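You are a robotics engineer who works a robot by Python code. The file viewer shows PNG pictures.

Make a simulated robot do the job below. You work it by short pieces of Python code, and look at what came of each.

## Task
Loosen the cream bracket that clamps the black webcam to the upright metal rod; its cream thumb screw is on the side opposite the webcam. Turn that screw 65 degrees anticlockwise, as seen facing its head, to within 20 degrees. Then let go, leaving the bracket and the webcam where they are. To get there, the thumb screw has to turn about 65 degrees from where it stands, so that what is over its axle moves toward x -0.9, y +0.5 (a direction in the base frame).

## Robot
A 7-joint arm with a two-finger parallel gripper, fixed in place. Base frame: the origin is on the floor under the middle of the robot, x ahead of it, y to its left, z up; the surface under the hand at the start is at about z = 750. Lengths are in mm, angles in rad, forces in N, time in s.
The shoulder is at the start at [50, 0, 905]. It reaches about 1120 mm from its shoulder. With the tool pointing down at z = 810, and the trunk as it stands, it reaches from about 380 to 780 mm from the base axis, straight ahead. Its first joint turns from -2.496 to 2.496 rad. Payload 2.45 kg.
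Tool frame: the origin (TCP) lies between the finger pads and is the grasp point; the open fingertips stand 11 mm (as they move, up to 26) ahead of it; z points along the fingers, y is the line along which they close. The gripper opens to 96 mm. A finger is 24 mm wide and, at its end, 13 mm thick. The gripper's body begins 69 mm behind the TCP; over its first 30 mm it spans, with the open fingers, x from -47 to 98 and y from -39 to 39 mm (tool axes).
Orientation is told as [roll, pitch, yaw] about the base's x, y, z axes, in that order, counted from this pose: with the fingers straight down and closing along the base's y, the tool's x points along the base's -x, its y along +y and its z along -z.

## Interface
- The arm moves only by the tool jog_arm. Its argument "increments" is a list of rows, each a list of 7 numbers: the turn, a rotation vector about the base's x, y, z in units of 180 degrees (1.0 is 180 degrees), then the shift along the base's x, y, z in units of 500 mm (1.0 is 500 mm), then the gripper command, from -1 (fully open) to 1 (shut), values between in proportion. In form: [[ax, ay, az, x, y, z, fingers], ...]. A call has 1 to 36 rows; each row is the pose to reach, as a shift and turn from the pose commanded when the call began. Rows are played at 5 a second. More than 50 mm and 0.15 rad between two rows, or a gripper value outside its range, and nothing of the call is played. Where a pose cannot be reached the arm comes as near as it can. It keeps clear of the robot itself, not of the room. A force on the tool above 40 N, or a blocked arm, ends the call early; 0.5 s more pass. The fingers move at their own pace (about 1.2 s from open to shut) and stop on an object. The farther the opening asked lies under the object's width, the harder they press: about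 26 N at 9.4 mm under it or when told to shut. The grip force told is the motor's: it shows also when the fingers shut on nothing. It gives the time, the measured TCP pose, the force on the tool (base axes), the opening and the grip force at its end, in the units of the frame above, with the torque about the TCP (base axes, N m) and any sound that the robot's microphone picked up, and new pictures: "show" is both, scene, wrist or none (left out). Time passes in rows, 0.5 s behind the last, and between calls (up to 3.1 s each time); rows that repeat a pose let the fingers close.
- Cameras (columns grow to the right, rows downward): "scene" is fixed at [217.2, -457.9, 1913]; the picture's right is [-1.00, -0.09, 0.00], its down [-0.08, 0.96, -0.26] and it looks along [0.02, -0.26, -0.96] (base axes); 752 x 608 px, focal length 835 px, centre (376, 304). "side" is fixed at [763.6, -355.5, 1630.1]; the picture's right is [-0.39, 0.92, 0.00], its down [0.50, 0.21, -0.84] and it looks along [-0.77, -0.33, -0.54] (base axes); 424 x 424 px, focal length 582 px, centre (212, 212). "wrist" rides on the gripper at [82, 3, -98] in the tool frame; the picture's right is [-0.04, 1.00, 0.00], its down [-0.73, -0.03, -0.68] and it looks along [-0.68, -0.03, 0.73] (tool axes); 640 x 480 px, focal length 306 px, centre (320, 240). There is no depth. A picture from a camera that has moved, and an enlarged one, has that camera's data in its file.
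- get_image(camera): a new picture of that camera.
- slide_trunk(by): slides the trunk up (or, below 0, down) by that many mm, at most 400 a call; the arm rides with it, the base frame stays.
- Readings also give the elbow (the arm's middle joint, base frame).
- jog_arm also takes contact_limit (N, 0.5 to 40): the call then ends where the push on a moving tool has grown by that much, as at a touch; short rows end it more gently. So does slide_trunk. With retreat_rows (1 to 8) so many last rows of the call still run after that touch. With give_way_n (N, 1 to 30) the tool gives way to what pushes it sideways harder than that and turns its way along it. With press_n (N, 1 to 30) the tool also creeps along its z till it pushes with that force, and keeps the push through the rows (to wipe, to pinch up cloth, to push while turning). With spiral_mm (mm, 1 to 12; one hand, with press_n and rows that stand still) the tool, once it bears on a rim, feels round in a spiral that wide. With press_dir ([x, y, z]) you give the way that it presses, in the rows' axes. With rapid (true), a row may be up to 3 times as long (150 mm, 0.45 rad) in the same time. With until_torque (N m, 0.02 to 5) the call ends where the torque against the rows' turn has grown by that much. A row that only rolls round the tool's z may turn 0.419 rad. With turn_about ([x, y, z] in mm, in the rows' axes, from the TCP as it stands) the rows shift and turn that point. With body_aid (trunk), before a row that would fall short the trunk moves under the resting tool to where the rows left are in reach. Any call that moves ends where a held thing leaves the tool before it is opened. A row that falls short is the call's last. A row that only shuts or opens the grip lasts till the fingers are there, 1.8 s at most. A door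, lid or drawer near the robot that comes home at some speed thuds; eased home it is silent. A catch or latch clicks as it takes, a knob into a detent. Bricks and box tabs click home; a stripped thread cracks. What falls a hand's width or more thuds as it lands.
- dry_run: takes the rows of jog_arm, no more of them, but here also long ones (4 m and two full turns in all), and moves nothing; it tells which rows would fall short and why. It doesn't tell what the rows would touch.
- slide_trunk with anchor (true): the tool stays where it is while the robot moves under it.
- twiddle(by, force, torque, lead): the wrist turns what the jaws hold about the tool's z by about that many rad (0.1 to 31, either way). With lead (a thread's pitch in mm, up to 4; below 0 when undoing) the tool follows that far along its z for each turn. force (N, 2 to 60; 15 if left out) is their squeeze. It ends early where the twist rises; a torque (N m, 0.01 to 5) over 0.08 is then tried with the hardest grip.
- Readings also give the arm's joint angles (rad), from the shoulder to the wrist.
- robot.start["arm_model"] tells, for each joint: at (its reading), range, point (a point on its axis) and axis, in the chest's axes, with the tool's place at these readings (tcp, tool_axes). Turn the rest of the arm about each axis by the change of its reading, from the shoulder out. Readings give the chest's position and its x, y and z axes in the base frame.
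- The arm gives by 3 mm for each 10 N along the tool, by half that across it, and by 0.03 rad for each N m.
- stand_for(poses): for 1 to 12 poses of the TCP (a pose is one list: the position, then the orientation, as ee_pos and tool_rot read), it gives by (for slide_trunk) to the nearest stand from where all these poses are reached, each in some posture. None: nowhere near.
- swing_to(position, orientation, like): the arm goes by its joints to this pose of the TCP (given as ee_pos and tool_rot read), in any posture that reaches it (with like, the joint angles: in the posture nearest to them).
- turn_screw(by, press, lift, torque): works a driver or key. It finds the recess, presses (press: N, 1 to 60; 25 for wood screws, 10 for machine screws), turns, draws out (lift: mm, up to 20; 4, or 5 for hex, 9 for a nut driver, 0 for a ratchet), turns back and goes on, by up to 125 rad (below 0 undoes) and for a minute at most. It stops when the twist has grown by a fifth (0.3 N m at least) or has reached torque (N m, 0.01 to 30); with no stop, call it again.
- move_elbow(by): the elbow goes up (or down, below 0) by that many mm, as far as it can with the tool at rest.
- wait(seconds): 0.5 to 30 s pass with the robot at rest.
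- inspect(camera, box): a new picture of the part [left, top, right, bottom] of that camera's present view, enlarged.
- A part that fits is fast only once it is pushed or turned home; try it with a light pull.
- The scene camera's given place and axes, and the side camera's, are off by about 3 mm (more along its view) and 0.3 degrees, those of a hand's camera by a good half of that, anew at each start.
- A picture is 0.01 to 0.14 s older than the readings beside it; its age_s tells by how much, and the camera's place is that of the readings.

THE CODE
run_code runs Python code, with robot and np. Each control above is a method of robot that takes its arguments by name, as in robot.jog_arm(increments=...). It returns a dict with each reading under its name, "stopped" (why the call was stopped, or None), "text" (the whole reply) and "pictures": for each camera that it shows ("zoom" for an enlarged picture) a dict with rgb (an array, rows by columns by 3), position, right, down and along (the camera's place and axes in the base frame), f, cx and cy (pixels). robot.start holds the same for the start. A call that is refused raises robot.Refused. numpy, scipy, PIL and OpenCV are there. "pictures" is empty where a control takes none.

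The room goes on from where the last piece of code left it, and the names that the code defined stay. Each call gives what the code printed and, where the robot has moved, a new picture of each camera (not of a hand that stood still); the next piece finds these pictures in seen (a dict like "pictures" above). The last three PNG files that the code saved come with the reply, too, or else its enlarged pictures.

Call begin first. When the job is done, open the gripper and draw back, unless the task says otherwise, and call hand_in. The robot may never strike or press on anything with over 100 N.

Request:
begin()

```text
The code runs in /workdir/runs/start0.
t: 0.0
ee_pos: [249.6, -393.4, 1258.1]
tool_rot: [0.001, 0.0, 0.0]
wrist_force: [0.8, -0.5, 0.2]
moment: [-0.01, -0.01, 0.0]
gripper_width: 96.1
finger_force: 0.0
joint angles: [1.182, 0.094, -0.038, 0.213, 0.082, 0.668, -1.126]
elbow: [150.9, -191.3, 1483.0]
trunk travel left (down, up): [-565.0, 75.0]
chest position: [-0.5, 1.5, 989.9]
chest axes: [[1.0, 0.0, 0.0], [0.0, 1.0, 0.0], [0.0, 0.0, 1.0]]
at 0 s; pictures: scene, wrist, side
```

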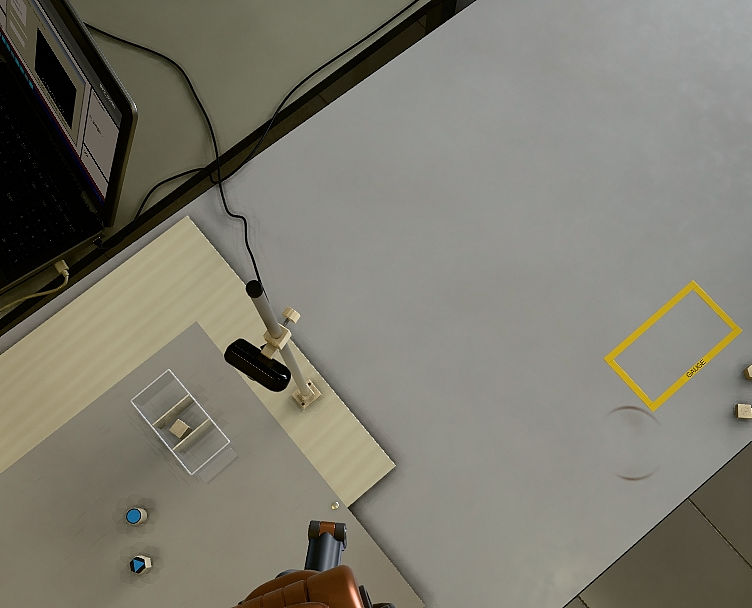

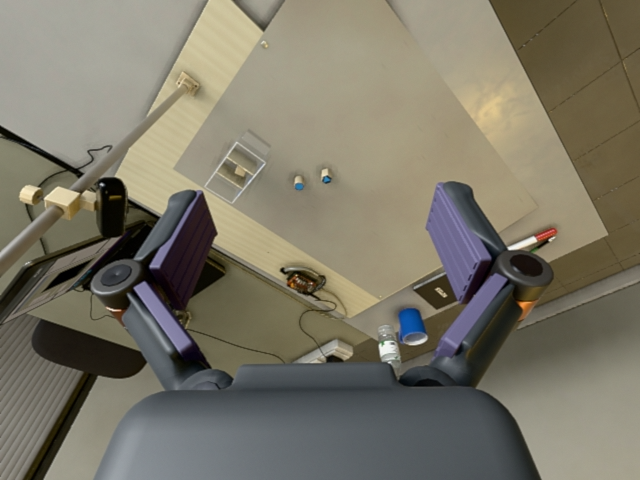

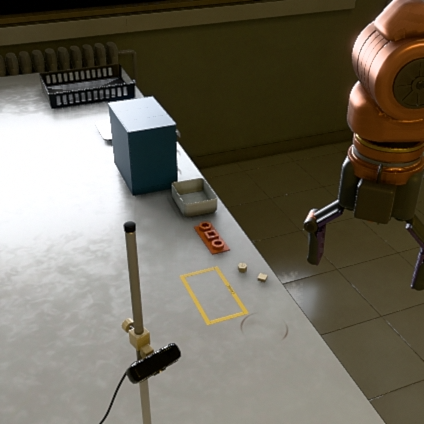

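```python
import numpy as np
from PIL import Image
print(robot.start.keys())
print(robot.start['arm_model'])
for k,v in robot.start['pictures'].items():
    print(k,{a:b for a,b in v.items() if a!='rgb'})
z1=robot.inspect(camera='scene',box=[210,270,340,420])
z2=robot.inspect(camera='side',box=[100,300,200,400])
z3=robot.inspect(camera='wrist',box=[0,150,140,255])
for i,z in enumerate((z1,z2,z3)):
    p=z['pictures']['zoom']
    print({a:b for a,b in p.items() if a!='rgb'},p['rgb'].shape)
    Image.fromarray(p['rgb']).save(f'z{i}.png')
```

```text
dict_keys(['stopped', 'text', 't', 'ee_pos', 'tool_rot', 'wrist_force', 'moment', 'gripper_width', 'finger_force', 'joint angles', 'elbow', 'trunk travel left (down, up)', 'chest position', 'chest axes', 'pictures', 'arm_model'])
{'at': [1.18229, 0.0939, -0.03857, 0.21258, 0.08168, 0.66916, -1.12609], 'range': [[-2.46091, 2.46091], [-0.41888, 0.64577], [-0.62832, 0.62832], [-0.29671, 0.64577], [-2.86234, 2.86234], [-0.68068, 0.68068], [-3.00197, 3.00197]], 'point': [[50.0, 0.0, -84.9], [57.4, -18.1, 137.9], [74.6, -52.9, 271.8], [150.9, -187.0, 494.6], [178.1, -244.0, 524.0], [249.9, -394.8, 479.4], [249.9, -394.8, 419.4]], 'axis': [[0.0, 0.0, -1.0], [2.7764, 1.1365, -0.0001], [0.7277, -1.7779, -0.5562], [3.6585, 1.59, -0.2957], [0.3898, -0.8182, 0.4227], [2.7084, 1.2902, 0.0], [-0.0002, 0.0005, -1.0]], 'slides': [False, False, False, False, False, False, False], 'tcp': [249.9, -394.7, 267.8], 'tool_axes': [[-1.0, 0.0002, 0.0002], [0.0002, 1.0, 0.0005], [-0.0002, 0.0005, -1.0]]}
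scene {'position': array([ 217.2, -457.9, 1913. ]), 'right': array([-0.9963, -0.0856,  0.    ]), 'down': array([-0.0826,  0.9611, -0.2637]), 'along': array([ 0.0226, -0.2627, -0.9646]), 'f': 835.2, 'cx': 376.0, 'cy': 304.0, 'age_s': 0.038}
wrist {'position': array([ 168.1, -390.3, 1354.5]), 'right': array([4.170e-02, 9.991e-01, 2.000e-04]), 'down': array([ 0.7344, -0.0307,  0.6781]), 'along': array([ 0.6774, -0.0281, -0.7351]), 'f': 306.1, 'cx': 320.0, 'cy': 240.0, 'age_s': 0.051}
side {'position': array([ 763.6, -355.5, 1630.1]), 'right': array([-0.3895,  0.921 ,  0.    ]), 'down': array([ 0.4982,  0.2107, -0.8411]), 'along': array([-0.7746, -0.3276, -0.5409]), 'f': 582.5, 'cx': 212.0, 'cy': 212.0, 'age_s': 0.02}
{'position': array([ 217.2, -457.9, 1913. ]), 'right': array([-0.9963, -0.0856,  0.    ]), 'down': array([-0.0826,  0.9611, -0.2637]), 'along': array([ 0.0226, -0.2627, -0.9646]), 'f': 3385.5, 'cx': 785.4, 'cy': 137.8, 'age_s': 0.038} (608, 752, 3)
{'position': array([ 763.6, -355.5, 1630.1]), 'right': array([-0.3895,  0.921 ,  0.    ]), 'down': array([ 0.4982,  0.2107, -0.8411]), 'along': array([-0.7746, -0.3276, -0.5409]), 'f': 2469.7, 'cx': 474.9, 'cy': -373.1, 'age_s': 0.02} (424, 424, 3)
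{'position': array([ 168.1, -390.3, 1354.5]), 'right': array([4.170e-02, 9.991e-01, 2.000e-04]), 'down': array([ 0.7344, -0.0307,  0.6781]), 'along': array([ 0.6774, -0.0281, -0.7351]), 'f': 1399.4, 'cx': 1462.9, 'cy': 411.4, 'age_s': 0.051} (480, 640, 3)
at 0 s; pictures: z0.png, z1.png, z2.png
```

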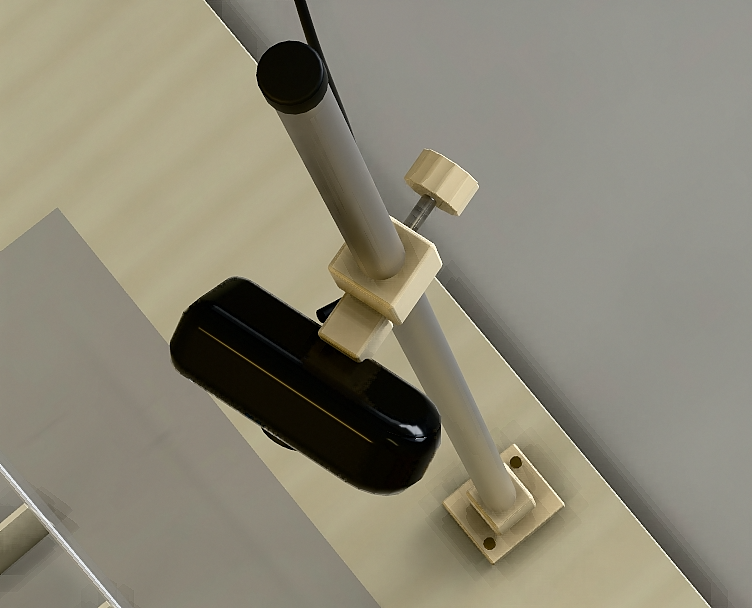

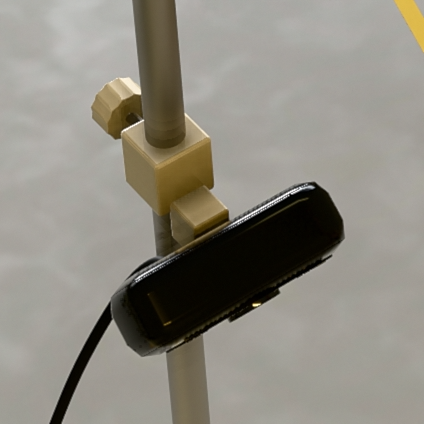

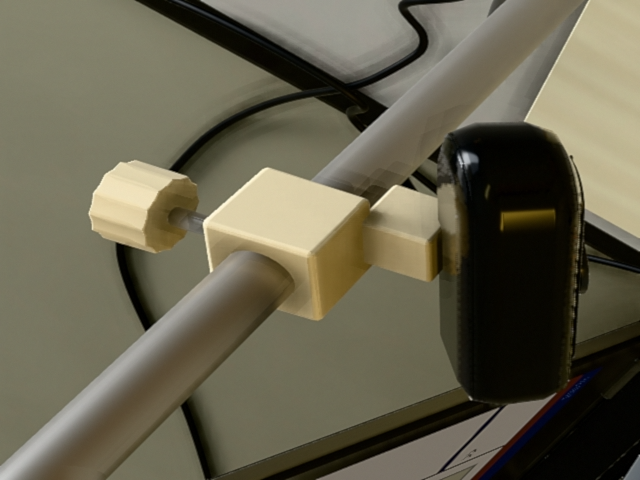

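```python
Z=[z['pictures']['zoom'] for z in (z1,z2,z3)]
def ray(p,u,v):
    d=p['along']+p['right']*(u-p['cx'])/p['f']+p['down']*(v-p['cy'])/p['f']
    return np.array(p['position'],float),d/np.linalg.norm(d)
def tri(obs):
    A=np.zeros((3,3));b=np.zeros(3);R=[]
    for p,u,v in obs:
        o,d=ray(p,u,v);M=np.eye(3)-np.outer(d,d);A+=M;b+=M@o;R.append((o,M))
    x=np.linalg.solve(A,b)
    return x,[round(float(np.linalg.norm(M@(x-o))),1) for o,M in R]
def proj(p,x):
    d=np.array(x)-p['position'];z=d@p['along']
    return np.array([p['cx']+p['f']*(d@p['right'])/z,p['cy']+p['f']*(d@p['down'])/z])
S=robot.start['pictures']
print('knob',tri([(Z[0],442,182),(Z[1],119,107),(Z[2],143,206)]))
print('rodtop',tri([(Z[0],292,72),(S['side'],130,225)]))
print('brk top',tri([(Z[0],379,260),(Z[1],166,138),(Z[2],262,275)]))
print('base',tri([(Z[0],500,500),(S['wrist'],186,85)]))
print('cam',tri([(Z[0],305,385),(Z[1],228,270),(Z[2],510,262)]))
```

```text
knob (array([ 316.16131032, -656.48972397, 1123.42137932]), [1.9, 0.7, 1.7])
rodtop (array([ 327.92099009, -633.67137143, 1286.01097107]), [0.1, 0.1])
brk top (array([ 328.05569865, -634.2742127 , 1131.03518491]), [1.8, 0.6, 2.1])
base (array([ 328.39610499, -636.45333476,  761.02227884]), [2.6, 2.6])
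cam (array([ 345.47069222, -607.03399096, 1105.47549908]), [1.7, 0.3, 1.6])
at 0 s; pictures: none, as the robot has not moved
```

```python
from scipy.spatial.transform import Rotation as Rot
from scipy.optimize import least_squares
am=robot.start['arm_model']
q0=np.array(am['at']);P=np.array(am['point']);AX=np.array(am['axis']);RG=np.array(am['range'])
T0=np.array(am['tcp']);TA=np.array(am['tool_axes']).T
chest=np.array(robot.start['chest position'])
R0=np.diag([-1.,1,-1])
def rpy2R(r): return Rot.from_euler('xyz',r).as_matrix()@R0
def R2rpy(R): return Rot.from_matrix(R@R0.T).as_euler('xyz')
def fk(q,ch=None):
    ch=chest if ch is None else ch
    R=np.eye(3);t=np.zeros(3);pts=[]
    for i in range(7):
        pts.append(R@P[i]+t+ch)
        Ri=Rot.from_rotvec(AX[i]*(q[i]-q0[i])).as_matrix()
        t=R@(P[i]-Ri@P[i])+t;R=R@Ri
    return R@T0+t+ch,R@TA,np.array(pts)
print(np.linalg.norm(AX,axis=1)); print(fk(q0))
n=np.array([-0.49,-0.872,0]);n/=np.linalg.norm(n)
K=np.array([316.2,-656.5,1123.4])
def Raxial(roll):
    z=-n;x=np.array([0,0,1.]);y=np.cross(z,x)
    return Rot.from_rotvec(n*roll).as_matrix()@np.c_[x,y,z]
def ik(p,R,qs,ch=None):
    def f(q):
        a,b,_=fk(q,ch)
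        return np.r_[(a-p),200*Rot.from_matrix(b@R.T).as_rotvec(),0.05*(q-qs)]
    s=least_squares(f,np.clip(qs,RG[:,0]+1e-3,RG[:,1]-1e-3),bounds=(RG[:,0],RG[:,1]))
    return s.x,np.linalg.norm(s.fun[:6])
rng=np.random.default_rng(0)
np.set_printoptions(precision=3,suppress=True,linewidth=160)
for back in (0,60):
  for k in range(12):
    qs=q0 if k==0 else rng.uniform(RG[:,0],RG[:,1])
    q,e=ik(K+n*back,Raxial(0),qs)
    if e<30: print(back,q,round(e,1),fk(q)[2][3].round(),fk(q)[2][5].round())
for roll in (-0.57,0,0.57):
    poses=[list(K+n*b)+list(R2rpy(Raxial(roll))) for b in (0,60)]
    print(roll,robot.stand_for(poses=poses)['text'])
```

```text
[1.         3.00000487 1.99995853 4.00002009 1.00003528 3.00000777
 1.00000014]
(array([ 249.4, -393.2, 1257.7]), array([[-1.e+00,  2.e-04, -2.e-04],
       [ 2.e-04,  1.e+00,  5.e-04],
       [ 2.e-04,  5.e-04, -1.e+00]]), array([[ 4.9500e+01,  1.5000e+00,  9.0500e+02],
       [ 5.6900e+01, -1.6600e+01,  1.1278e+03],
       [ 7.4100e+01, -5.1400e+01,  1.2617e+03],
       [ 1.5040e+02, -1.8550e+02,  1.4845e+03],
       [ 1.7760e+02, -2.4250e+02,  1.5139e+03],
       [ 2.4940e+02, -3.9330e+02,  1.4693e+03],
       [ 2.4940e+02, -3.9330e+02,  1.4093e+03]]))
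-0.57 by: None
solution.py:74: UserWarning: Gimbal lock detected. Setting third angle to zero since it is not possible to uniquely determine all angles.
0 by: None
0.57 by: None
at 0 s; pictures: scene, wrist, side
```

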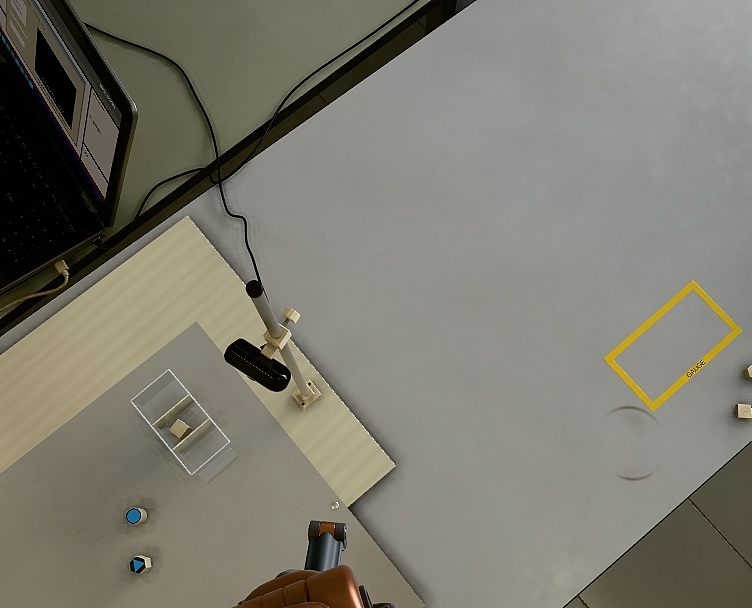

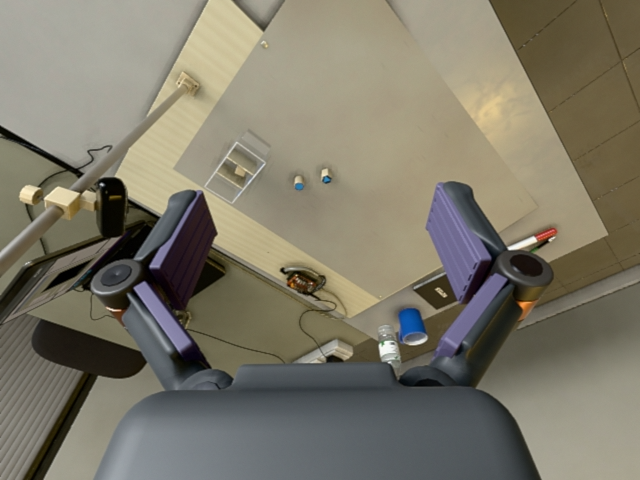

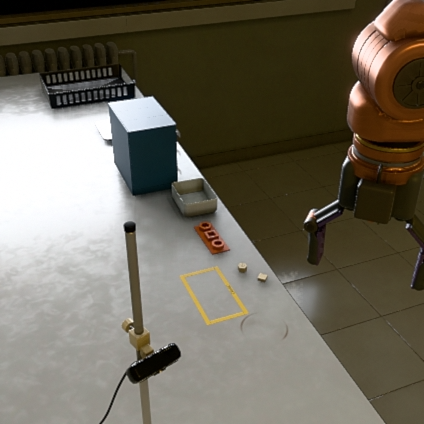

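```python
import warnings; warnings.filterwarnings('ignore')
up=np.array([0,0,1.])
def Rg(a,phi,flip=False,n_=None):
    nn=n if n_ is None else n_
    s=np.cross(nn,up)
    a=np.radians(a);phi=np.radians(phi)
    r=np.cos(phi)*up+np.sin(phi)*s
    z=-(np.cos(a)*nn+np.sin(a)*r)
    x=np.sin(a)*nn-np.cos(a)*r
    if flip:x=-x
    return np.c_[x,np.cross(z,x),z]
for flip in (False,True):
 for a in (90,75,60,45):
  print('flip',flip,'a',a)
  for phi in (0,20,40,60,80,100,120):
    best=None
    for k in range(4):
        qs=q0 if k==0 else rng.uniform(RG[:,0],RG[:,1])
        q,e=ik(K,Rg(a,phi,flip),qs)
        if best is None or e<best[1]-0.5: best=(q,e)
        if e<0.5:break
    q,e=best
    print('  ',phi,q,round(e,1),fk(q)[2][3].round(),fk(q)[2][5].round())
```

```text
flip False a 90
   0 [ 1.203  0.334 -0.007 -0.034  0.01   0.681 -2.243] 60.1 [ 199. -369. 1270.] [ 285. -578. 1316.]
   20 [ 1.252  0.354  0.032 -0.069  0.243  0.673 -2.22 ] 19.9 [ 164. -389. 1247.] [ 245. -595. 1314.]
   40 [ 1.266  0.3    0.1    0.077  0.423  0.495 -2.451] 0.0 [ 117. -375. 1305.] [ 198. -590. 1285.]
   60 [ 0.853  0.268  0.463  0.102  0.392  0.426 -2.847] 0.0 [  88. -351. 1271.] [ 156. -567. 1229.]
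   80 [ 0.557  0.429  0.46   0.036 -2.028 -0.323  0.157] 0.0 [ 220. -343. 1129.] [ 135. -554. 1160.]
   100 [ 1.424  0.358 -0.127  0.243 -0.806 -0.327 -0.757] 0.0 [ 175. -386. 1239.] [ 135. -554. 1087.]
   120 [ 1.538  0.41  -0.201  0.175 -0.523 -0.376 -0.848] 0.0 [ 166. -397. 1174.] [ 156. -567. 1018.]
flip False a 75
   0 [ 1.287  0.355 -0.052  0.175 -2.862 -0.415  0.85 ] 83.0 [ 192. -381. 1245.] [ 247. -594. 1312.]
   20 [ 1.303  0.356  0.058 -0.052  0.449  0.681 -2.224] 46.6 [ 131. -398. 1244.] [ 212. -606. 1301.]
   40 [ 1.36   0.373  0.088 -0.042  0.694  0.629 -2.336] 14.9 [  94. -408. 1223.] [ 172. -619. 1275.]
   60 [ 1.439  0.447  0.102 -0.118  1.052  0.604 -2.326] 0.0 [  56. -421. 1134.] [ 135. -618. 1226.]
   80 [ 1.55   0.509  0.067 -0.145  1.351  0.522 -2.461] 0.0 [  27. -416. 1060.] [ 114. -606. 1159.]
   100 [ 1.523  0.548  0.087 -0.095  1.709  0.467 -2.903] 0.0 [  27. -405. 1014.] [ 114. -606. 1088.]
   120 [1.206 0.489 0.271 0.156 1.98  0.589 2.489] 0.0 [  66. -406. 1081.] [ 135. -618. 1021.]
flip False a 60
   0 [ 1.283  0.364 -0.033  0.166 -2.698 -0.452  0.849] 106.5 [ 185. -386. 1235.] [ 216. -606. 1298.]
   20 [ 1.365  0.362  0.069 -0.029  0.646  0.681 -2.215] 74.4 [ 101. -405. 1237.] [ 182. -616. 1281.]
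   40 [ 1.396  0.383  0.102 -0.027  0.855  0.645 -2.372] 46.7 [  72. -412. 1210.] [ 150. -625. 1254.]
   60 [ 1.451  0.408  0.112 -0.003  1.1    0.598 -2.619] 26.6 [  45. -417. 1181.] [ 123. -633. 1211.]
   80 [ 1.491  0.439  0.114  0.029  1.379  0.565 -2.948] 16.4 [  27. -420. 1143.] [ 106. -637. 1154.]
   100 [1.503 0.474 0.108 0.066 1.674 0.561 2.959] 17.0 [  26. -420. 1102.] [ 106. -636. 1093.]
   120 [1.481 0.505 0.096 0.1   1.955 0.589 2.617] 28.2 [  40. -417. 1065.] [ 122. -630. 1037.]
flip False a 45
   0 [ 1.331  0.377 -0.051  0.152 -2.469 -0.49   0.9  ] 128.8 [ 176. -393. 1220.] [ 183. -617. 1274.]
   20 [ 1.429  0.374  0.072 -0.007  0.845  0.681 -2.189] 102.1 [  74. -411. 1222.] [ 157. -623. 1254.]
   40 [ 1.427  0.396  0.11  -0.011  1.005  0.663 -2.387] 78.7 [  56. -415. 1195.] [ 134. -629. 1230.]
   60 [ 1.468  0.417  0.114  0.009  1.199  0.627 -2.655] 62.4 [  37. -419. 1170.] [ 115. -634. 1193.]
   80 [ 1.496  0.443  0.114  0.034  1.414  0.605 -2.968] 54.2 [  25. -420. 1139.] [ 104. -637. 1148.]
   100 [ 1.508  0.469 -0.13   0.034 -1.41  -0.444 -0.104] 54.4 [ 144. -410. 1108.] [ 104. -637. 1100.]
   120 [ 1.492  0.492 -0.124  0.008 -1.195 -0.446 -0.322] 63.1 [ 148. -407. 1080.] [ 115. -634. 1055.]
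flip True a 90
   0 [ 1.203  0.334 -0.007 -0.034  0.01   0.681  0.899] 60.0 [ 199. -369. 1270.] [ 285. -578. 1316.]
   20 [ 1.252  0.354  0.032 -0.069  0.243  0.673  0.922] 19.9 [ 164. -389. 1247.] [ 245. -595. 1314.]
   40 [1.042 0.301 0.238 0.045 0.275 0.527 0.657] 0.0 [ 133. -369. 1289.] [ 198. -590. 1285.]
   60 [1.175 0.284 0.27  0.178 0.667 0.367 0.21 ] 0.0 [  63. -368. 1301.] [ 156. -567. 1229.]
   80 [ 1.039  0.307  0.462  0.227  1.041  0.355 -0.378] 0.0 [  30. -364. 1239.] [ 135. -554. 1160.]
   100 [ 0.93   0.36   0.547  0.248  1.457  0.438 -0.772] 0.0 [  40. -363. 1174.] [ 135. -554. 1087.]
   120 [ 1.022  0.427  0.417  0.289  1.934  0.568 -1.026] 0.0 [  68. -389. 1135.] [ 156. -567. 1018.]
flip True a 75
   0 [ 1.287  0.355 -0.052  0.175 -2.862 -0.415 -2.292] 82.9 [ 192. -381. 1245.] [ 247. -594. 1312.]
   20 [ 1.303  0.356  0.058 -0.052  0.449  0.681  0.918] 46.5 [ 131. -398. 1244.] [ 212. -606. 1301.]
   40 [ 1.36   0.373  0.088 -0.042  0.694  0.629  0.806] 14.9 [  94. -408. 1223.] [ 172. -619. 1275.]
   60 [1.264 0.352 0.219 0.066 0.845 0.531 0.37 ] 0.0 [  65. -398. 1238.] [ 135. -617. 1226.]
   80 [ 1.243  0.364  0.296  0.153  1.156  0.483 -0.137] 0.0 [  36. -396. 1215.] [ 114. -606. 1159.]
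   100 [ 1.228  0.411  0.315  0.192  1.54   0.523 -0.535] 0.0 [  35. -402. 1163.] [ 114. -606. 1088.]
   120 [ 1.314  0.476  0.202  0.187  1.978  0.591 -0.744] 0.0 [  57. -414. 1097.] [ 135. -617. 1021.]
flip True a 60
   0 [ 1.283  0.364 -0.033  0.166 -2.698 -0.452 -2.293] 106.5 [ 185. -386. 1235.] [ 216. -606. 1298.]
   20 [ 1.365  0.362  0.069 -0.029  0.646  0.681  0.926] 74.4 [ 101. -405. 1237.] [ 182. -616. 1281.]
   40 [ 1.396  0.383  0.102 -0.027  0.855  0.645  0.77 ] 46.6 [  72. -412. 1210.] [ 150. -625. 1254.]
   60 [ 1.451  0.408  0.112 -0.003  1.1    0.598  0.523] 26.6 [  45. -417. 1181.] [ 123. -633. 1211.]
   80 [1.491 0.439 0.114 0.029 1.379 0.565 0.193] 16.3 [  27. -420. 1143.] [ 106. -637. 1154.]
   100 [ 1.503  0.474  0.108  0.066  1.674  0.561 -0.183] 16.9 [  26. -420. 1102.] [ 106. -636. 1093.]
   120 [ 1.481  0.505  0.096  0.1    1.955  0.589 -0.525] 28.1 [  40. -417. 1065.] [ 122. -630. 1037.]
flip True a 45
   0 [1.44  0.351 0.029 0.015 0.712 0.681 1.11 ] 133.3 [  90. -403. 1250.] [ 180. -615. 1266.]
   20 [ 1.429  0.374  0.072 -0.007  0.845  0.681  0.953] 102.0 [  74. -411. 1222.] [ 157. -623. 1254.]
   40 [ 1.427  0.396  0.11  -0.011  1.005  0.663  0.755] 78.6 [  56. -415. 1195.] [ 134. -629. 1230.]
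   60 [1.468 0.417 0.114 0.009 1.199 0.628 0.486] 62.4 [  37. -419. 1170.] [ 115. -634. 1193.]
   80 [1.496 0.443 0.114 0.034 1.414 0.605 0.174] 54.1 [  25. -420. 1139.] [ 104. -637. 1148.]
   100 [ 1.505  0.47   0.109  0.061  1.637  0.602 -0.162] 54.6 [  24. -420. 1107.] [ 104. -636. 1100.]
   120 [ 1.492  0.492 -0.124  0.008 -1.195 -0.446  2.819] 63.1 [ 148. -407. 1080.] [ 115. -634. 1055.]
at 0 s; pictures: none, as the robot has not moved
```

```python
s=np.cross(n,up)
def rdir(phi): return np.cos(np.radians(phi))*up+np.sin(np.radians(phi))*s
for seed in ([1.3,0.3,0.0,0.15,-2.4,-0.4,0.4],[1.4,0.3,-0.1,0.15,-1.9,-0.3,0.2],[1.3,0.3,0.1,0.15,0.6,0.4,-2.8]):
    q=np.array(seed);print('seed')
    for phi,b in [(58,120),(58,60),(58,10),(75,10),(90,10),(105,10),(123,10),(123,80)]:
        q,e=ik(K+n*5+rdir(phi)*b,Rg(90,phi),q)
        print(phi,b,q,round(e,1),fk(q)[2][3].round(),fk(q)[2][5].round())
poses=[list(K+n*5+rdir(p)*b)+list(R2rpy(Rg(90,p))) for p,b in [(58,120),(58,10),(90,10),(123,10),(123,80)]]
print(robot.stand_for(poses=poses)['text'])
```

```text
seed
58 120 [ 1.027  0.183  0.303  0.388 -2.368 -0.15  -0.081] 0.0 [  69. -308. 1383.] [  69. -523. 1299.]
58 60 [ 0.937  0.229  0.301  0.343 -2.326 -0.158 -0.064] 0.0 [ 117. -331. 1346.] [ 113. -548. 1267.]
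58 10 [ 0.887  0.278  0.281  0.293 -2.284 -0.178 -0.012] 0.0 [ 161. -348. 1305.] [ 150. -569. 1241.]
75 10 [ 0.632  0.29   0.472  0.216 -2.153 -0.228 -0.227] 0.0 [ 167. -340. 1250.] [ 127. -556. 1181.]
90 10 [ 0.567  0.364  0.491  0.126 -1.81  -0.304 -0.261] 0.0 [ 197. -343. 1182.] [ 121. -552. 1123.]
105 10 [ 0.595  0.434  0.455  0.065 -1.41  -0.337 -0.282] 0.0 [ 210. -349. 1124.] [ 127. -556. 1066.]
123 10 [ 0.683  0.509  0.376 -0.008 -0.948 -0.334 -0.33 ] 0.0 [ 212. -354. 1057.] [ 152. -570. 1003.]
123 80 [ 0.6    0.515  0.482  0.024 -0.921 -0.397 -0.374] 0.0 [ 186. -345. 1050.] [ 101. -541.  965.]
seed
58 120 [ 1.346  0.222 -0.013  0.367 -1.768 -0.233 -0.241] 0.0 [ 133. -320. 1387.] [  69. -523. 1299.]
58 60 [ 1.302  0.26  -0.033  0.333 -1.748 -0.218 -0.187] 0.0 [ 164. -339. 1350.] [ 113. -548. 1267.]
58 10 [ 1.282  0.295 -0.056  0.297 -1.762 -0.207 -0.106] 0.0 [ 188. -353. 1312.] [ 150. -569. 1241.]
75 10 [ 1.106  0.304  0.114  0.29  -1.518 -0.229 -0.485] 0.0 [ 170. -363. 1299.] [ 127. -556. 1181.]
90 10 [ 0.985  0.329  0.229  0.257 -1.378 -0.283 -0.658] 0.0 [ 164. -373. 1261.] [ 121. -552. 1123.]
105 10 [ 0.891  0.374  0.294  0.199 -1.219 -0.346 -0.681] 0.0 [ 176. -378. 1204.] [ 127. -556. 1066.]
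123 10 [ 0.859  0.448  0.287  0.105 -0.909 -0.387 -0.61 ] 0.0 [ 197. -380. 1125.] [ 152. -570. 1003.]
123 80 [ 0.839  0.452  0.362  0.143 -0.948 -0.451 -0.674] 0.0 [ 167. -380. 1116.] [ 101. -541.  965.]
seed
58 120 [ 1.357  0.208  0.259  0.237  0.575  0.39  -2.958] 0.0 [  -8. -319. 1373.] [  69. -523. 1299.]
58 60 [ 1.292  0.246  0.242  0.211  0.63   0.378 -2.936] 0.0 [  28. -347. 1342.] [ 113. -548. 1267.]
58 10 [ 1.248  0.281  0.221  0.178  0.676  0.376 -2.888] 0.0 [  60. -368. 1311.] [ 150. -569. 1241.]
75 10 [ 0.664  0.292  0.628  0.038  0.619  0.478 -3.002] 8.2 [  91. -338. 1202.] [ 127. -566. 1186.]
90 10 [ 0.677  0.517  0.628 -0.103  1.493  0.481 -2.719] 0.0 [  85. -338. 1047.] [ 121. -552. 1123.]
105 10 [ 0.845  0.587  0.512 -0.093  1.934  0.417 -2.942] 0.0 [  67. -346.  992.] [ 127. -556. 1066.]
123 10 [ 1.515  0.631  0.051 -0.164  1.968  0.319 -3.002] 24.1 [  47. -367.  922.] [ 145. -548. 1026.]
123 80 [ 1.708  0.646 -0.007 -0.163  1.944  0.379 -3.002] 31.6 [   7. -355.  906.] [  86. -549. 1003.]
by: 0.0
at 0 s; pictures: scene, wrist, side
```

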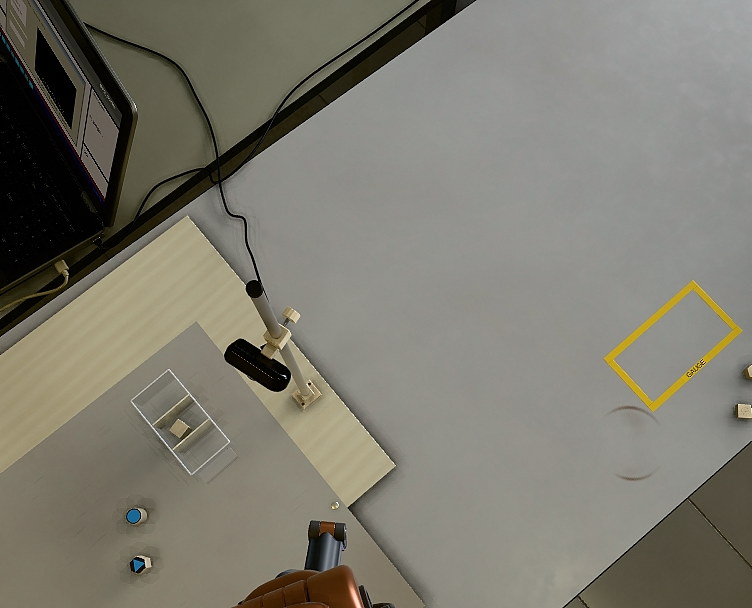

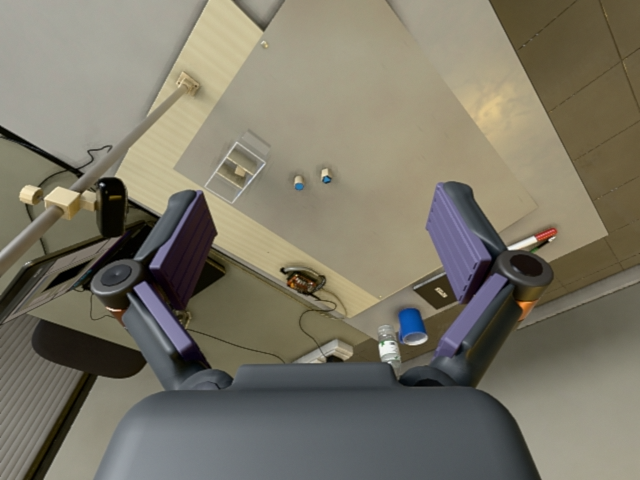

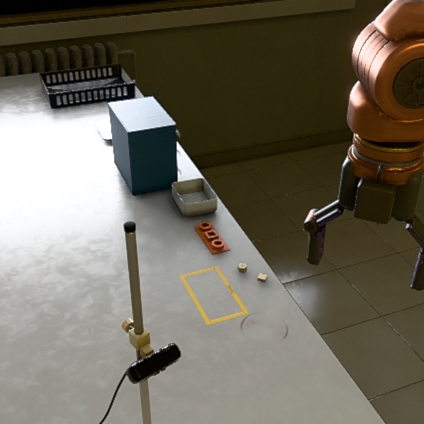

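```python
last=robot.start
def pose(r=None):
    r=last if r is None else r
    return np.array(r['ee_pos'],float),rpy2R(r['tool_rot'])
def rows_to(p1,R1,g,step=25,astep=0.08,hold=0):
    p0,Rc=pose()
    dv=Rot.from_matrix(R1@Rc.T).as_rotvec();dp=np.array(p1)-p0
    N=int(max(1,np.ceil(np.linalg.norm(dp)/step),np.ceil(np.linalg.norm(dv)/astep)))
    rows=[list(dv*k/N/np.pi)+list(dp*k/N/500)+[g] for k in range(1,N+1)]
    return [[float(x) for x in r] for r in rows+[rows[-1]]*hold]
def rep(r):
    global last
    last=r;print(r['text']);return r
def go(p1,R1,g,step=25,astep=0.08,hold=0,**kw):
    return rep(robot.jog_arm(increments=rows_to(p1,R1,g,step,astep,hold),**kw))
qa=q0.copy();qa[0]=1.8
pa,Ra,_=fk(qa);print(pa,R2rpy(Ra))
print(robot.dry_run(increments=rows_to(pa,Ra,-1))['text'])
go(pa,Ra,-1)
qa=np.array(last['joint angles'])
qb=np.array([1.85,0.18,-0.013,0.40,-1.768,-0.233,-0.241])
pb,Rb,_=fk(qb);pa=fk(qa)[0]
for t in np.linspace(0,1,11):
    p=fk(qa+(qb-qa)*t)[0];u=(pb-pa)/np.linalg.norm(pb-pa);d=p-pa
    print(round(t,1),p.round(),round(np.linalg.norm(d-u*np.clip(d@u,0,np.linalg.norm(pb-pa)))),round(np.linalg.norm(p[:2]-[328,-634])))
```

```text
[ -16.138 -436.038 1257.7  ] [ 0.     0.    -0.618]
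every row is in reach
t: 2.8
ee_pos: [-16.8, -437.3, 1255.9]
tool_rot: [0.004, -0.003, -0.619]
wrist_force: [0.7, -1.3, -0.5]
moment: [-0.02, -0.02, -0.01]
gripper_width: 96.1
finger_force: 0.1
joint angles: [1.489, 0.091, 0.113, 0.208, -0.236, 0.674, -1.035]
elbow: [3.5, -208.8, 1481.5]
joints allow a turn about the tool's z of: [4.189, -1.92]
trunk travel left (down, up): [-565.0, 75.0]
chest position: [-0.6, 1.4, 989.9]
chest axes: [[1.0, 0.0, 0.0001], [0.0, 1.0, 0.0], [-0.0001, 0.0, 1.0]]
0.0 [  -6. -438. 1256.] 0 388
0.1 [ -70. -473. 1238.] 40 429
0.2 [-133. -502. 1237.] 82 479
0.3 [-185. -529. 1250.] 119 524
0.4 [-221. -555. 1270.] 148 554
0.5 [-235. -581. 1290.] 165 565
0.6 [-228. -605. 1302.] 166 557
0.7 [-204. -623. 1300.] 148 532
0.8 [-167. -628. 1283.] 112 495
0.9 [-125. -616. 1255.] 61 453
1.0 [ -83. -585. 1223.] 0 414
at 3 s; pictures: scene, wrist, side
```

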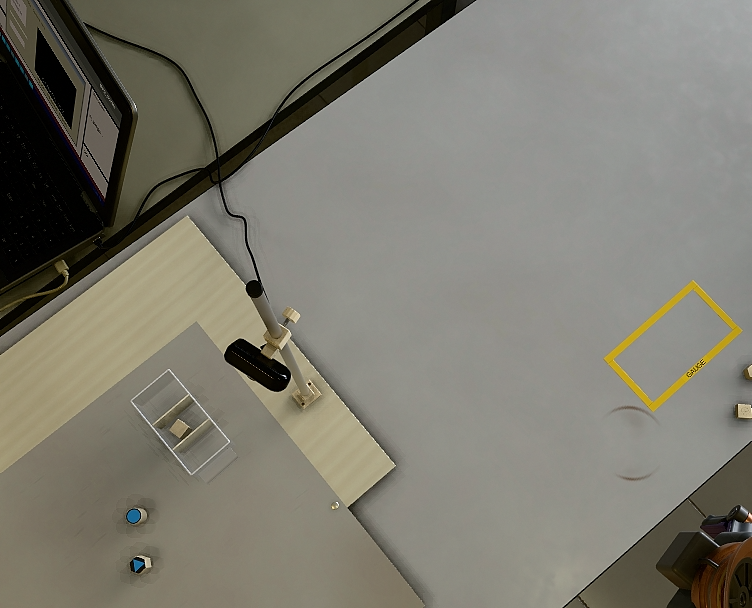

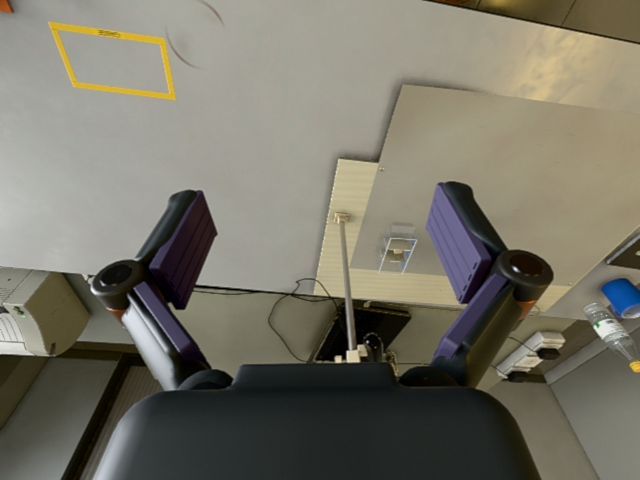

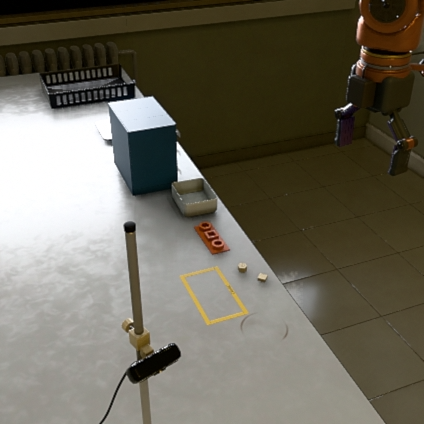

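```python
r=rep(robot.swing_to(position=[float(x) for x in pb],orientation=[float(x) for x in R2rpy(Rb)],like=[float(x) for x in qb]))
```

```text
t: 8.6
ee_pos: [-83.7, -585.1, 1223.2]
tool_rot: [-1.006, -0.004, 0.554]
wrist_force: [0.4, 0.4, 0.5]
moment: [-0.01, -0.03, -0.03]
gripper_width: 96.1
finger_force: 0.0
joint angles: [2.224, 0.096, -0.033, 0.38, -2.025, -0.38, -0.007]
elbow: [-88.7, -205.5, 1428.4]
trunk travel left (down, up): [-565.0, 75.0]
chest position: [0.1, -0.2, 991.0]
chest axes: [[1.0, 0.0, 0.0], [0.0, 1.0, 0.0001], [0.0, -0.0001, 1.0]]
at 9 s; pictures: scene, wrist, side
```

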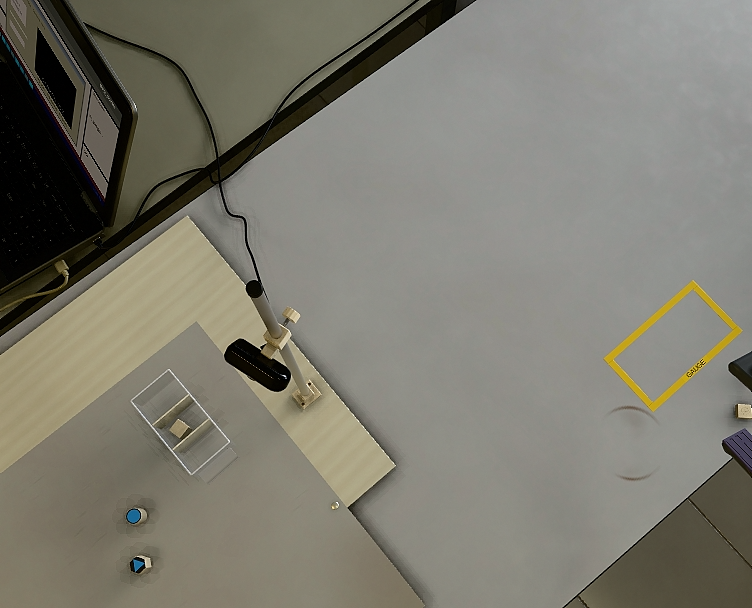

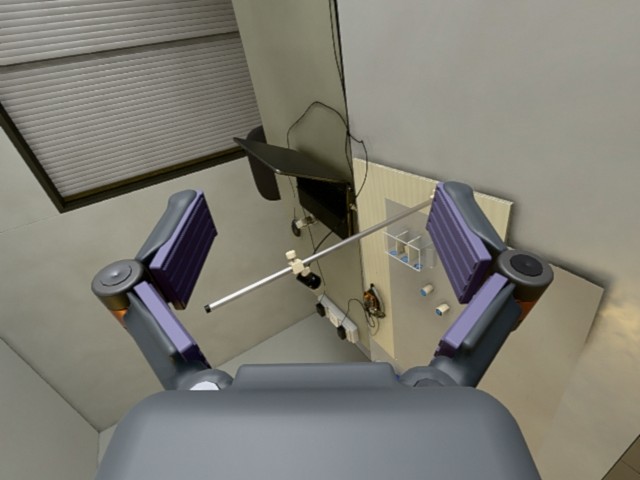

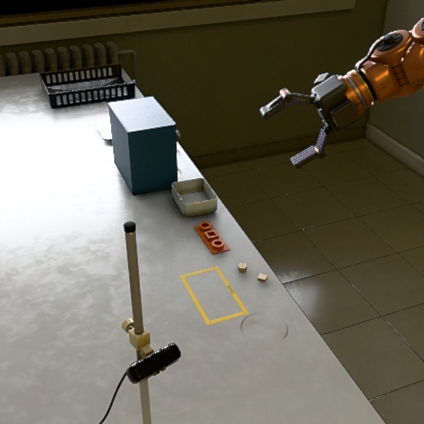

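```python
def G(w): return float(1-2*w/96)
p1=K+n*10+rdir(90)*100;R1=Rg(90,90)
rows=rows_to(p1,R1,G(44),hold=2)
d=robot.dry_run(increments=rows);print(d['text'])
if 'every row' in d['text']:
    rep(robot.jog_arm(increments=rows))
views={}
def look(name,X=None,half=50,cam='wrist'):
    X=K if X is None else X
    p=robot.get_image(camera=cam)['pictures'][cam]
    u,v=proj(p,X);H,W=p['rgb'].shape[:2]
    hw=half*W/H
    box=[int(max(0,u-hw)),int(max(0,v-half)),int(min(W,u+hw)),int(min(H,v+half))]
    z=robot.inspect(camera=cam,box=box)['pictures']['zoom']
    views[name]=z;Image.fromarray(z['rgb']).save(name+'.png');print(name,box,proj(z,X),z['position'],z['f'])
    return z
look('v1',K-n*12,half=40)
```

```text
every row is in reach
t: 12.1
ee_pos: [222.4, -615.0, 1123.8]
tool_rot: [-1.572, 0.002, 1.058]
wrist_force: [0.5, 0.2, 0.4]
mean force: [0.34, -0.12, 0.11]
moment: [0.01, 0.02, 0.01]
gripper_width: 43.7
finger_force: 0.0
joint angles: [1.567, 0.197, 0.276, 0.469, -1.667, -0.367, -0.995]
elbow: [-62.3, -334.2, 1281.9]
joints allow a turn about the tool's z of: [4.014, -2.269]
trunk travel left (down, up): [-565.0, 75.0]
chest position: [0.0, -0.2, 991.0]
chest axes: [[1.0, 0.0, 0.0001], [0.0, 1.0, 0.0001], [-0.0001, -0.0001, 1.0]]
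v1 [267, 116, 374, 196] [324.73  243.796] [  98.  -638.7 1119.8] 1831.0
at 12 s; pictures: scene, wrist, side, v1.png
```

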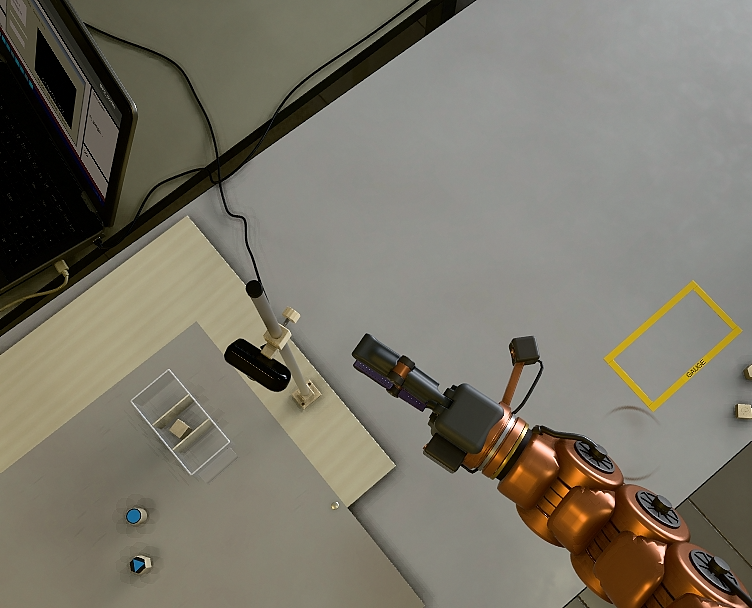

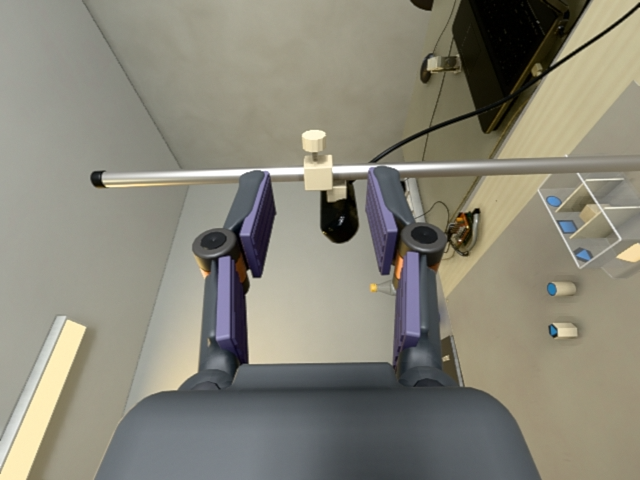

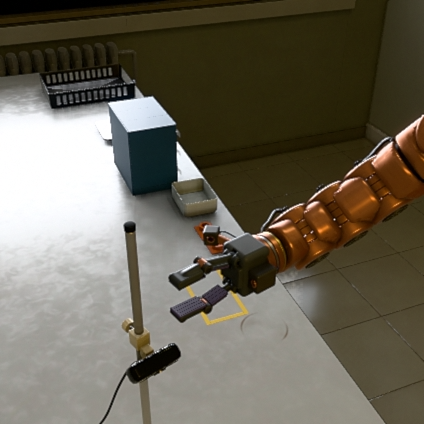

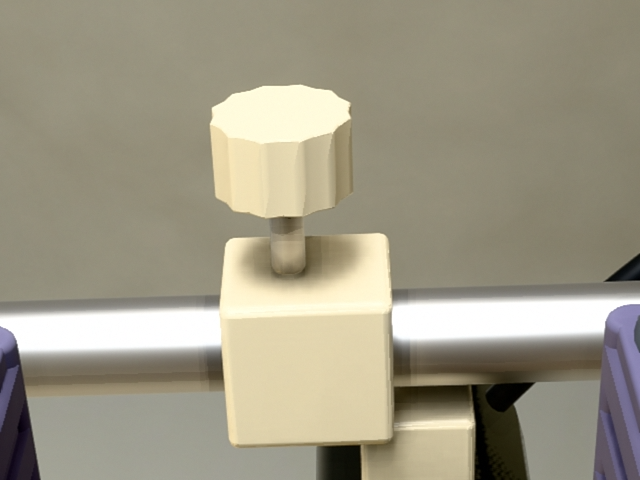

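```python
for nm,ph in (('v2',120),('v3',58)):
    p1=K+n*10+rdir(ph)*60;R1=Rg(90,ph)
    rows=rows_to(p1,R1,G(44),astep=0.07,hold=3)
    d=robot.dry_run(increments=rows);print(d['text'])
    assert 'every row' in d['text']
    rep(robot.jog_arm(increments=rows))
    look(nm,K-n*12,half=42)
```

```text
every row is in reach
t: 14.4
ee_pos: [268.7, -640.5, 1093.0]
tool_rot: [-2.093, 0.0, 1.062]
wrist_force: [-0.3, -0.2, 0.0]
mean force: [-0.09, 0.14, 0.37]
moment: [-0.05, 0.04, -0.02]
gripper_width: 43.7
finger_force: 0.0
joint angles: [1.3, 0.33, 0.4, 0.421, -1.473, -0.555, -1.281]
elbow: [-13.3, -406.7, 1137.2]
joints allow a turn about the tool's z of: [4.189, -1.745]
trunk travel left (down, up): [-565.0, 75.0]
chest position: [0.0, -0.2, 991.0]
chest axes: [[1.0, 0.0, 0.0001], [0.0, 1.0, 0.0001], [-0.0001, -0.0001, 1.0]]
v2 [261, 148, 373, 232] [324.619 240.67 ] [ 156.  -671.6 1040.7] 1749.2
every row is in reach
t: 18.3
ee_pos: [265.6, -641.6, 1154.0]
tool_rot: [-1.012, 0.003, 1.059]
wrist_force: [0.3, 1.4, -0.4]
mean force: [-0.02, 0.05, 0.09]
moment: [0.01, 0.0, -0.02]
gripper_width: 43.7
finger_force: 0.0
joint angles: [1.684, 0.164, -0.105, 0.353, -1.838, -0.344, -0.082]
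elbow: [65.7, -320.9, 1377.0]
joints allow a turn about the tool's z of: [2.967, -2.967]
trunk travel left (down, up): [-565.0, 75.0]
chest position: [0.1, -0.2, 991.0]
chest axes: [[1.0, 0.0, 0.0], [0.0, 1.0, 0.0001], [0.0, -0.0001, 1.0]]
v3 [263, 148, 375, 232] [322.596 244.525] [ 152.4 -670.6 1203.5] 1749.2
at 18 s; pictures: scene, wrist, side, v2.png, v3.png
```

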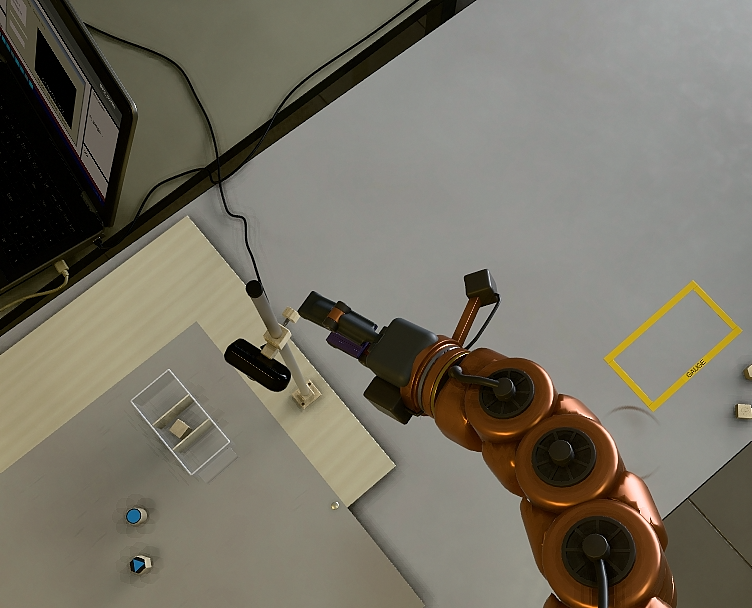

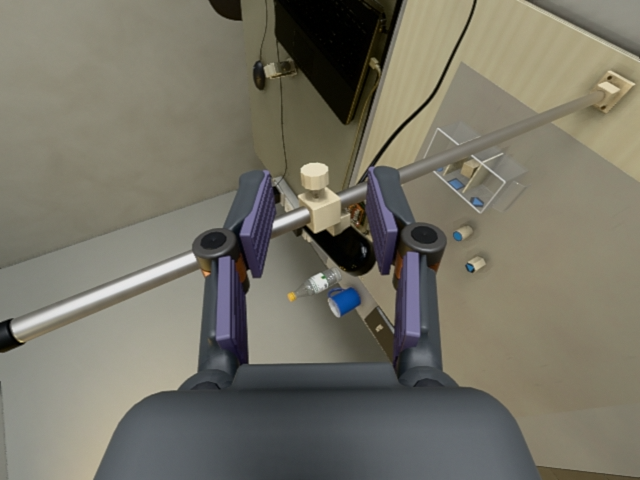

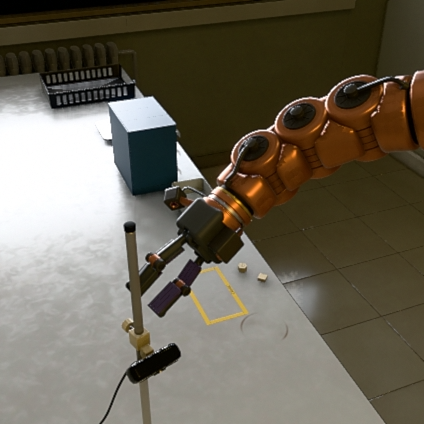

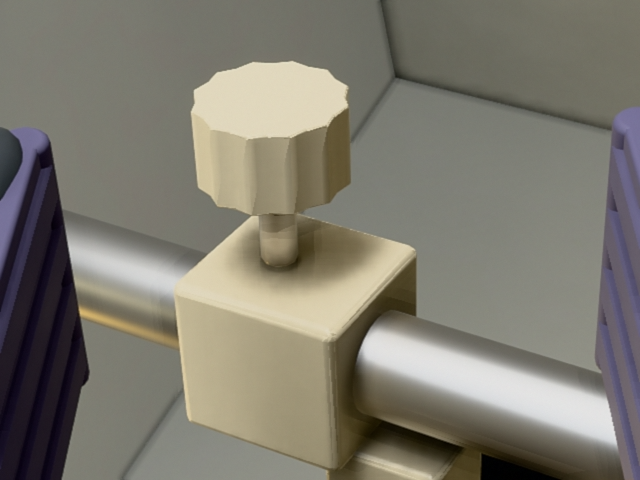

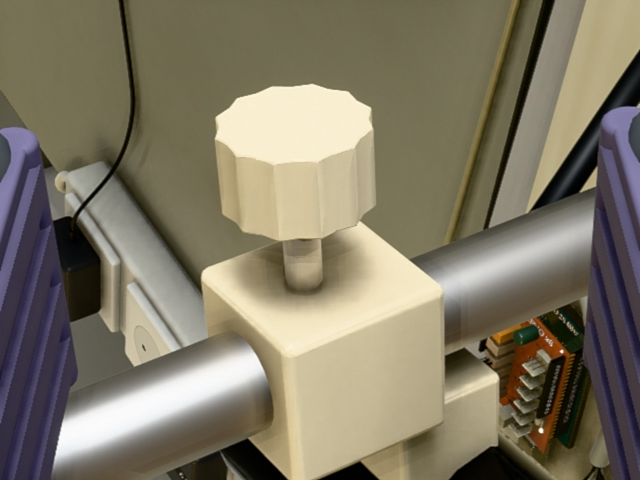

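```python
v1,v2,v3=views['v1'],views['v2'],views['v3']
F,e=tri([(v1,281,113),(v2,271,99),(v3,295,123)]);print('face',F,e)
E,e=tri([(v1,289,269),(v2,280,258),(v3,304,283)]);print('entry',E,e)
print('axis',(F-E)/np.linalg.norm(F-E),np.linalg.norm(F-E))
c={}
c['nto']=tri([(v1,222,315),(v2,176,293),(v3,290,353)])
c['nbo']=tri([(v1,390,309),(v2,331,338),(v3,442,291)])
c['nbi']=tri([(v1,392,441),(v2,333,469),(v3,443,420)])
c['fto']=tri([(v1,227,239),(v3,203,270)])
c['fbo']=tri([(v1,386,234),(v2,415,249),(v3,360,222)])
for k,(x,e) in c.items(): print(k,x,e,'n,s,z',((x-F)@n).round(1),((x-F)@s).round(1),(x-F)[2].round(1))
print('diam',[w*((F-v['position'])@v['along'])/v['f'] for v,w in((v1,141),(v2,158),(v3,159))])
from PIL import ImageDraw
def overlay(v,F,nn,L=10,r=8.5):
    im=Image.fromarray(v['rgb']).copy();d=ImageDraw.Draw(im);ss=np.cross(nn,up)
    for l in (0,L):
        pts=[tuple(proj(v,F-nn*l+r*(np.cos(a)*up+np.sin(a)*ss))) for a in np.linspace(0,2*np.pi,49)]
        d.line(pts,fill=(255,0,0))
    d.line([tuple(proj(v,F)),tuple(proj(v,F-nn*30))],fill=(0,0,255))
    return np.array(im)
Image.fromarray(np.vstack([np.hstack([overlay(v,F,n) for v in (v2,v3)]),np.hstack([overlay(v1,F,n),overlay(Z[2],F,n)])])).save('ov.png')
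Image.fromarray(overlay(Z[0],F,n)).save('ov2.png')
```

```text
face [ 311.654 -659.737 1127.422] [0.3, 0.2, 0.1]
entry [ 320.6   -643.207 1127.543] [0.2, 0.1, 0.1]
axis [-0.476 -0.879 -0.006] 18.79546544752206
nto [ 312.938 -638.14  1134.892] [0.4, 0.4, 0.2] n,s,z -19.5 9.5 7.5
nbo [ 313.04  -638.276 1115.993] [0.1, 0.1, 0.0] n,s,z -19.4 9.3 -11.4
nbi [ 320.821 -623.006 1116.098] [0.2, 0.1, 0.2] n,s,z -36.5 10.0 -11.3
fto [ 327.394 -647.237 1135.273] [0.1, 0.1] n,s,z -18.6 -7.6 7.9
fbo [ 327.574 -646.749 1115.737] [0.5, 0.4, 0.7] n,s,z -19.1 -7.5 -11.7
diam [np.float64(15.64486170941602), np.float64(15.657271874359145), np.float64(15.660328568917622)]
at 18 s; pictures: ov.png, ov2.png
```

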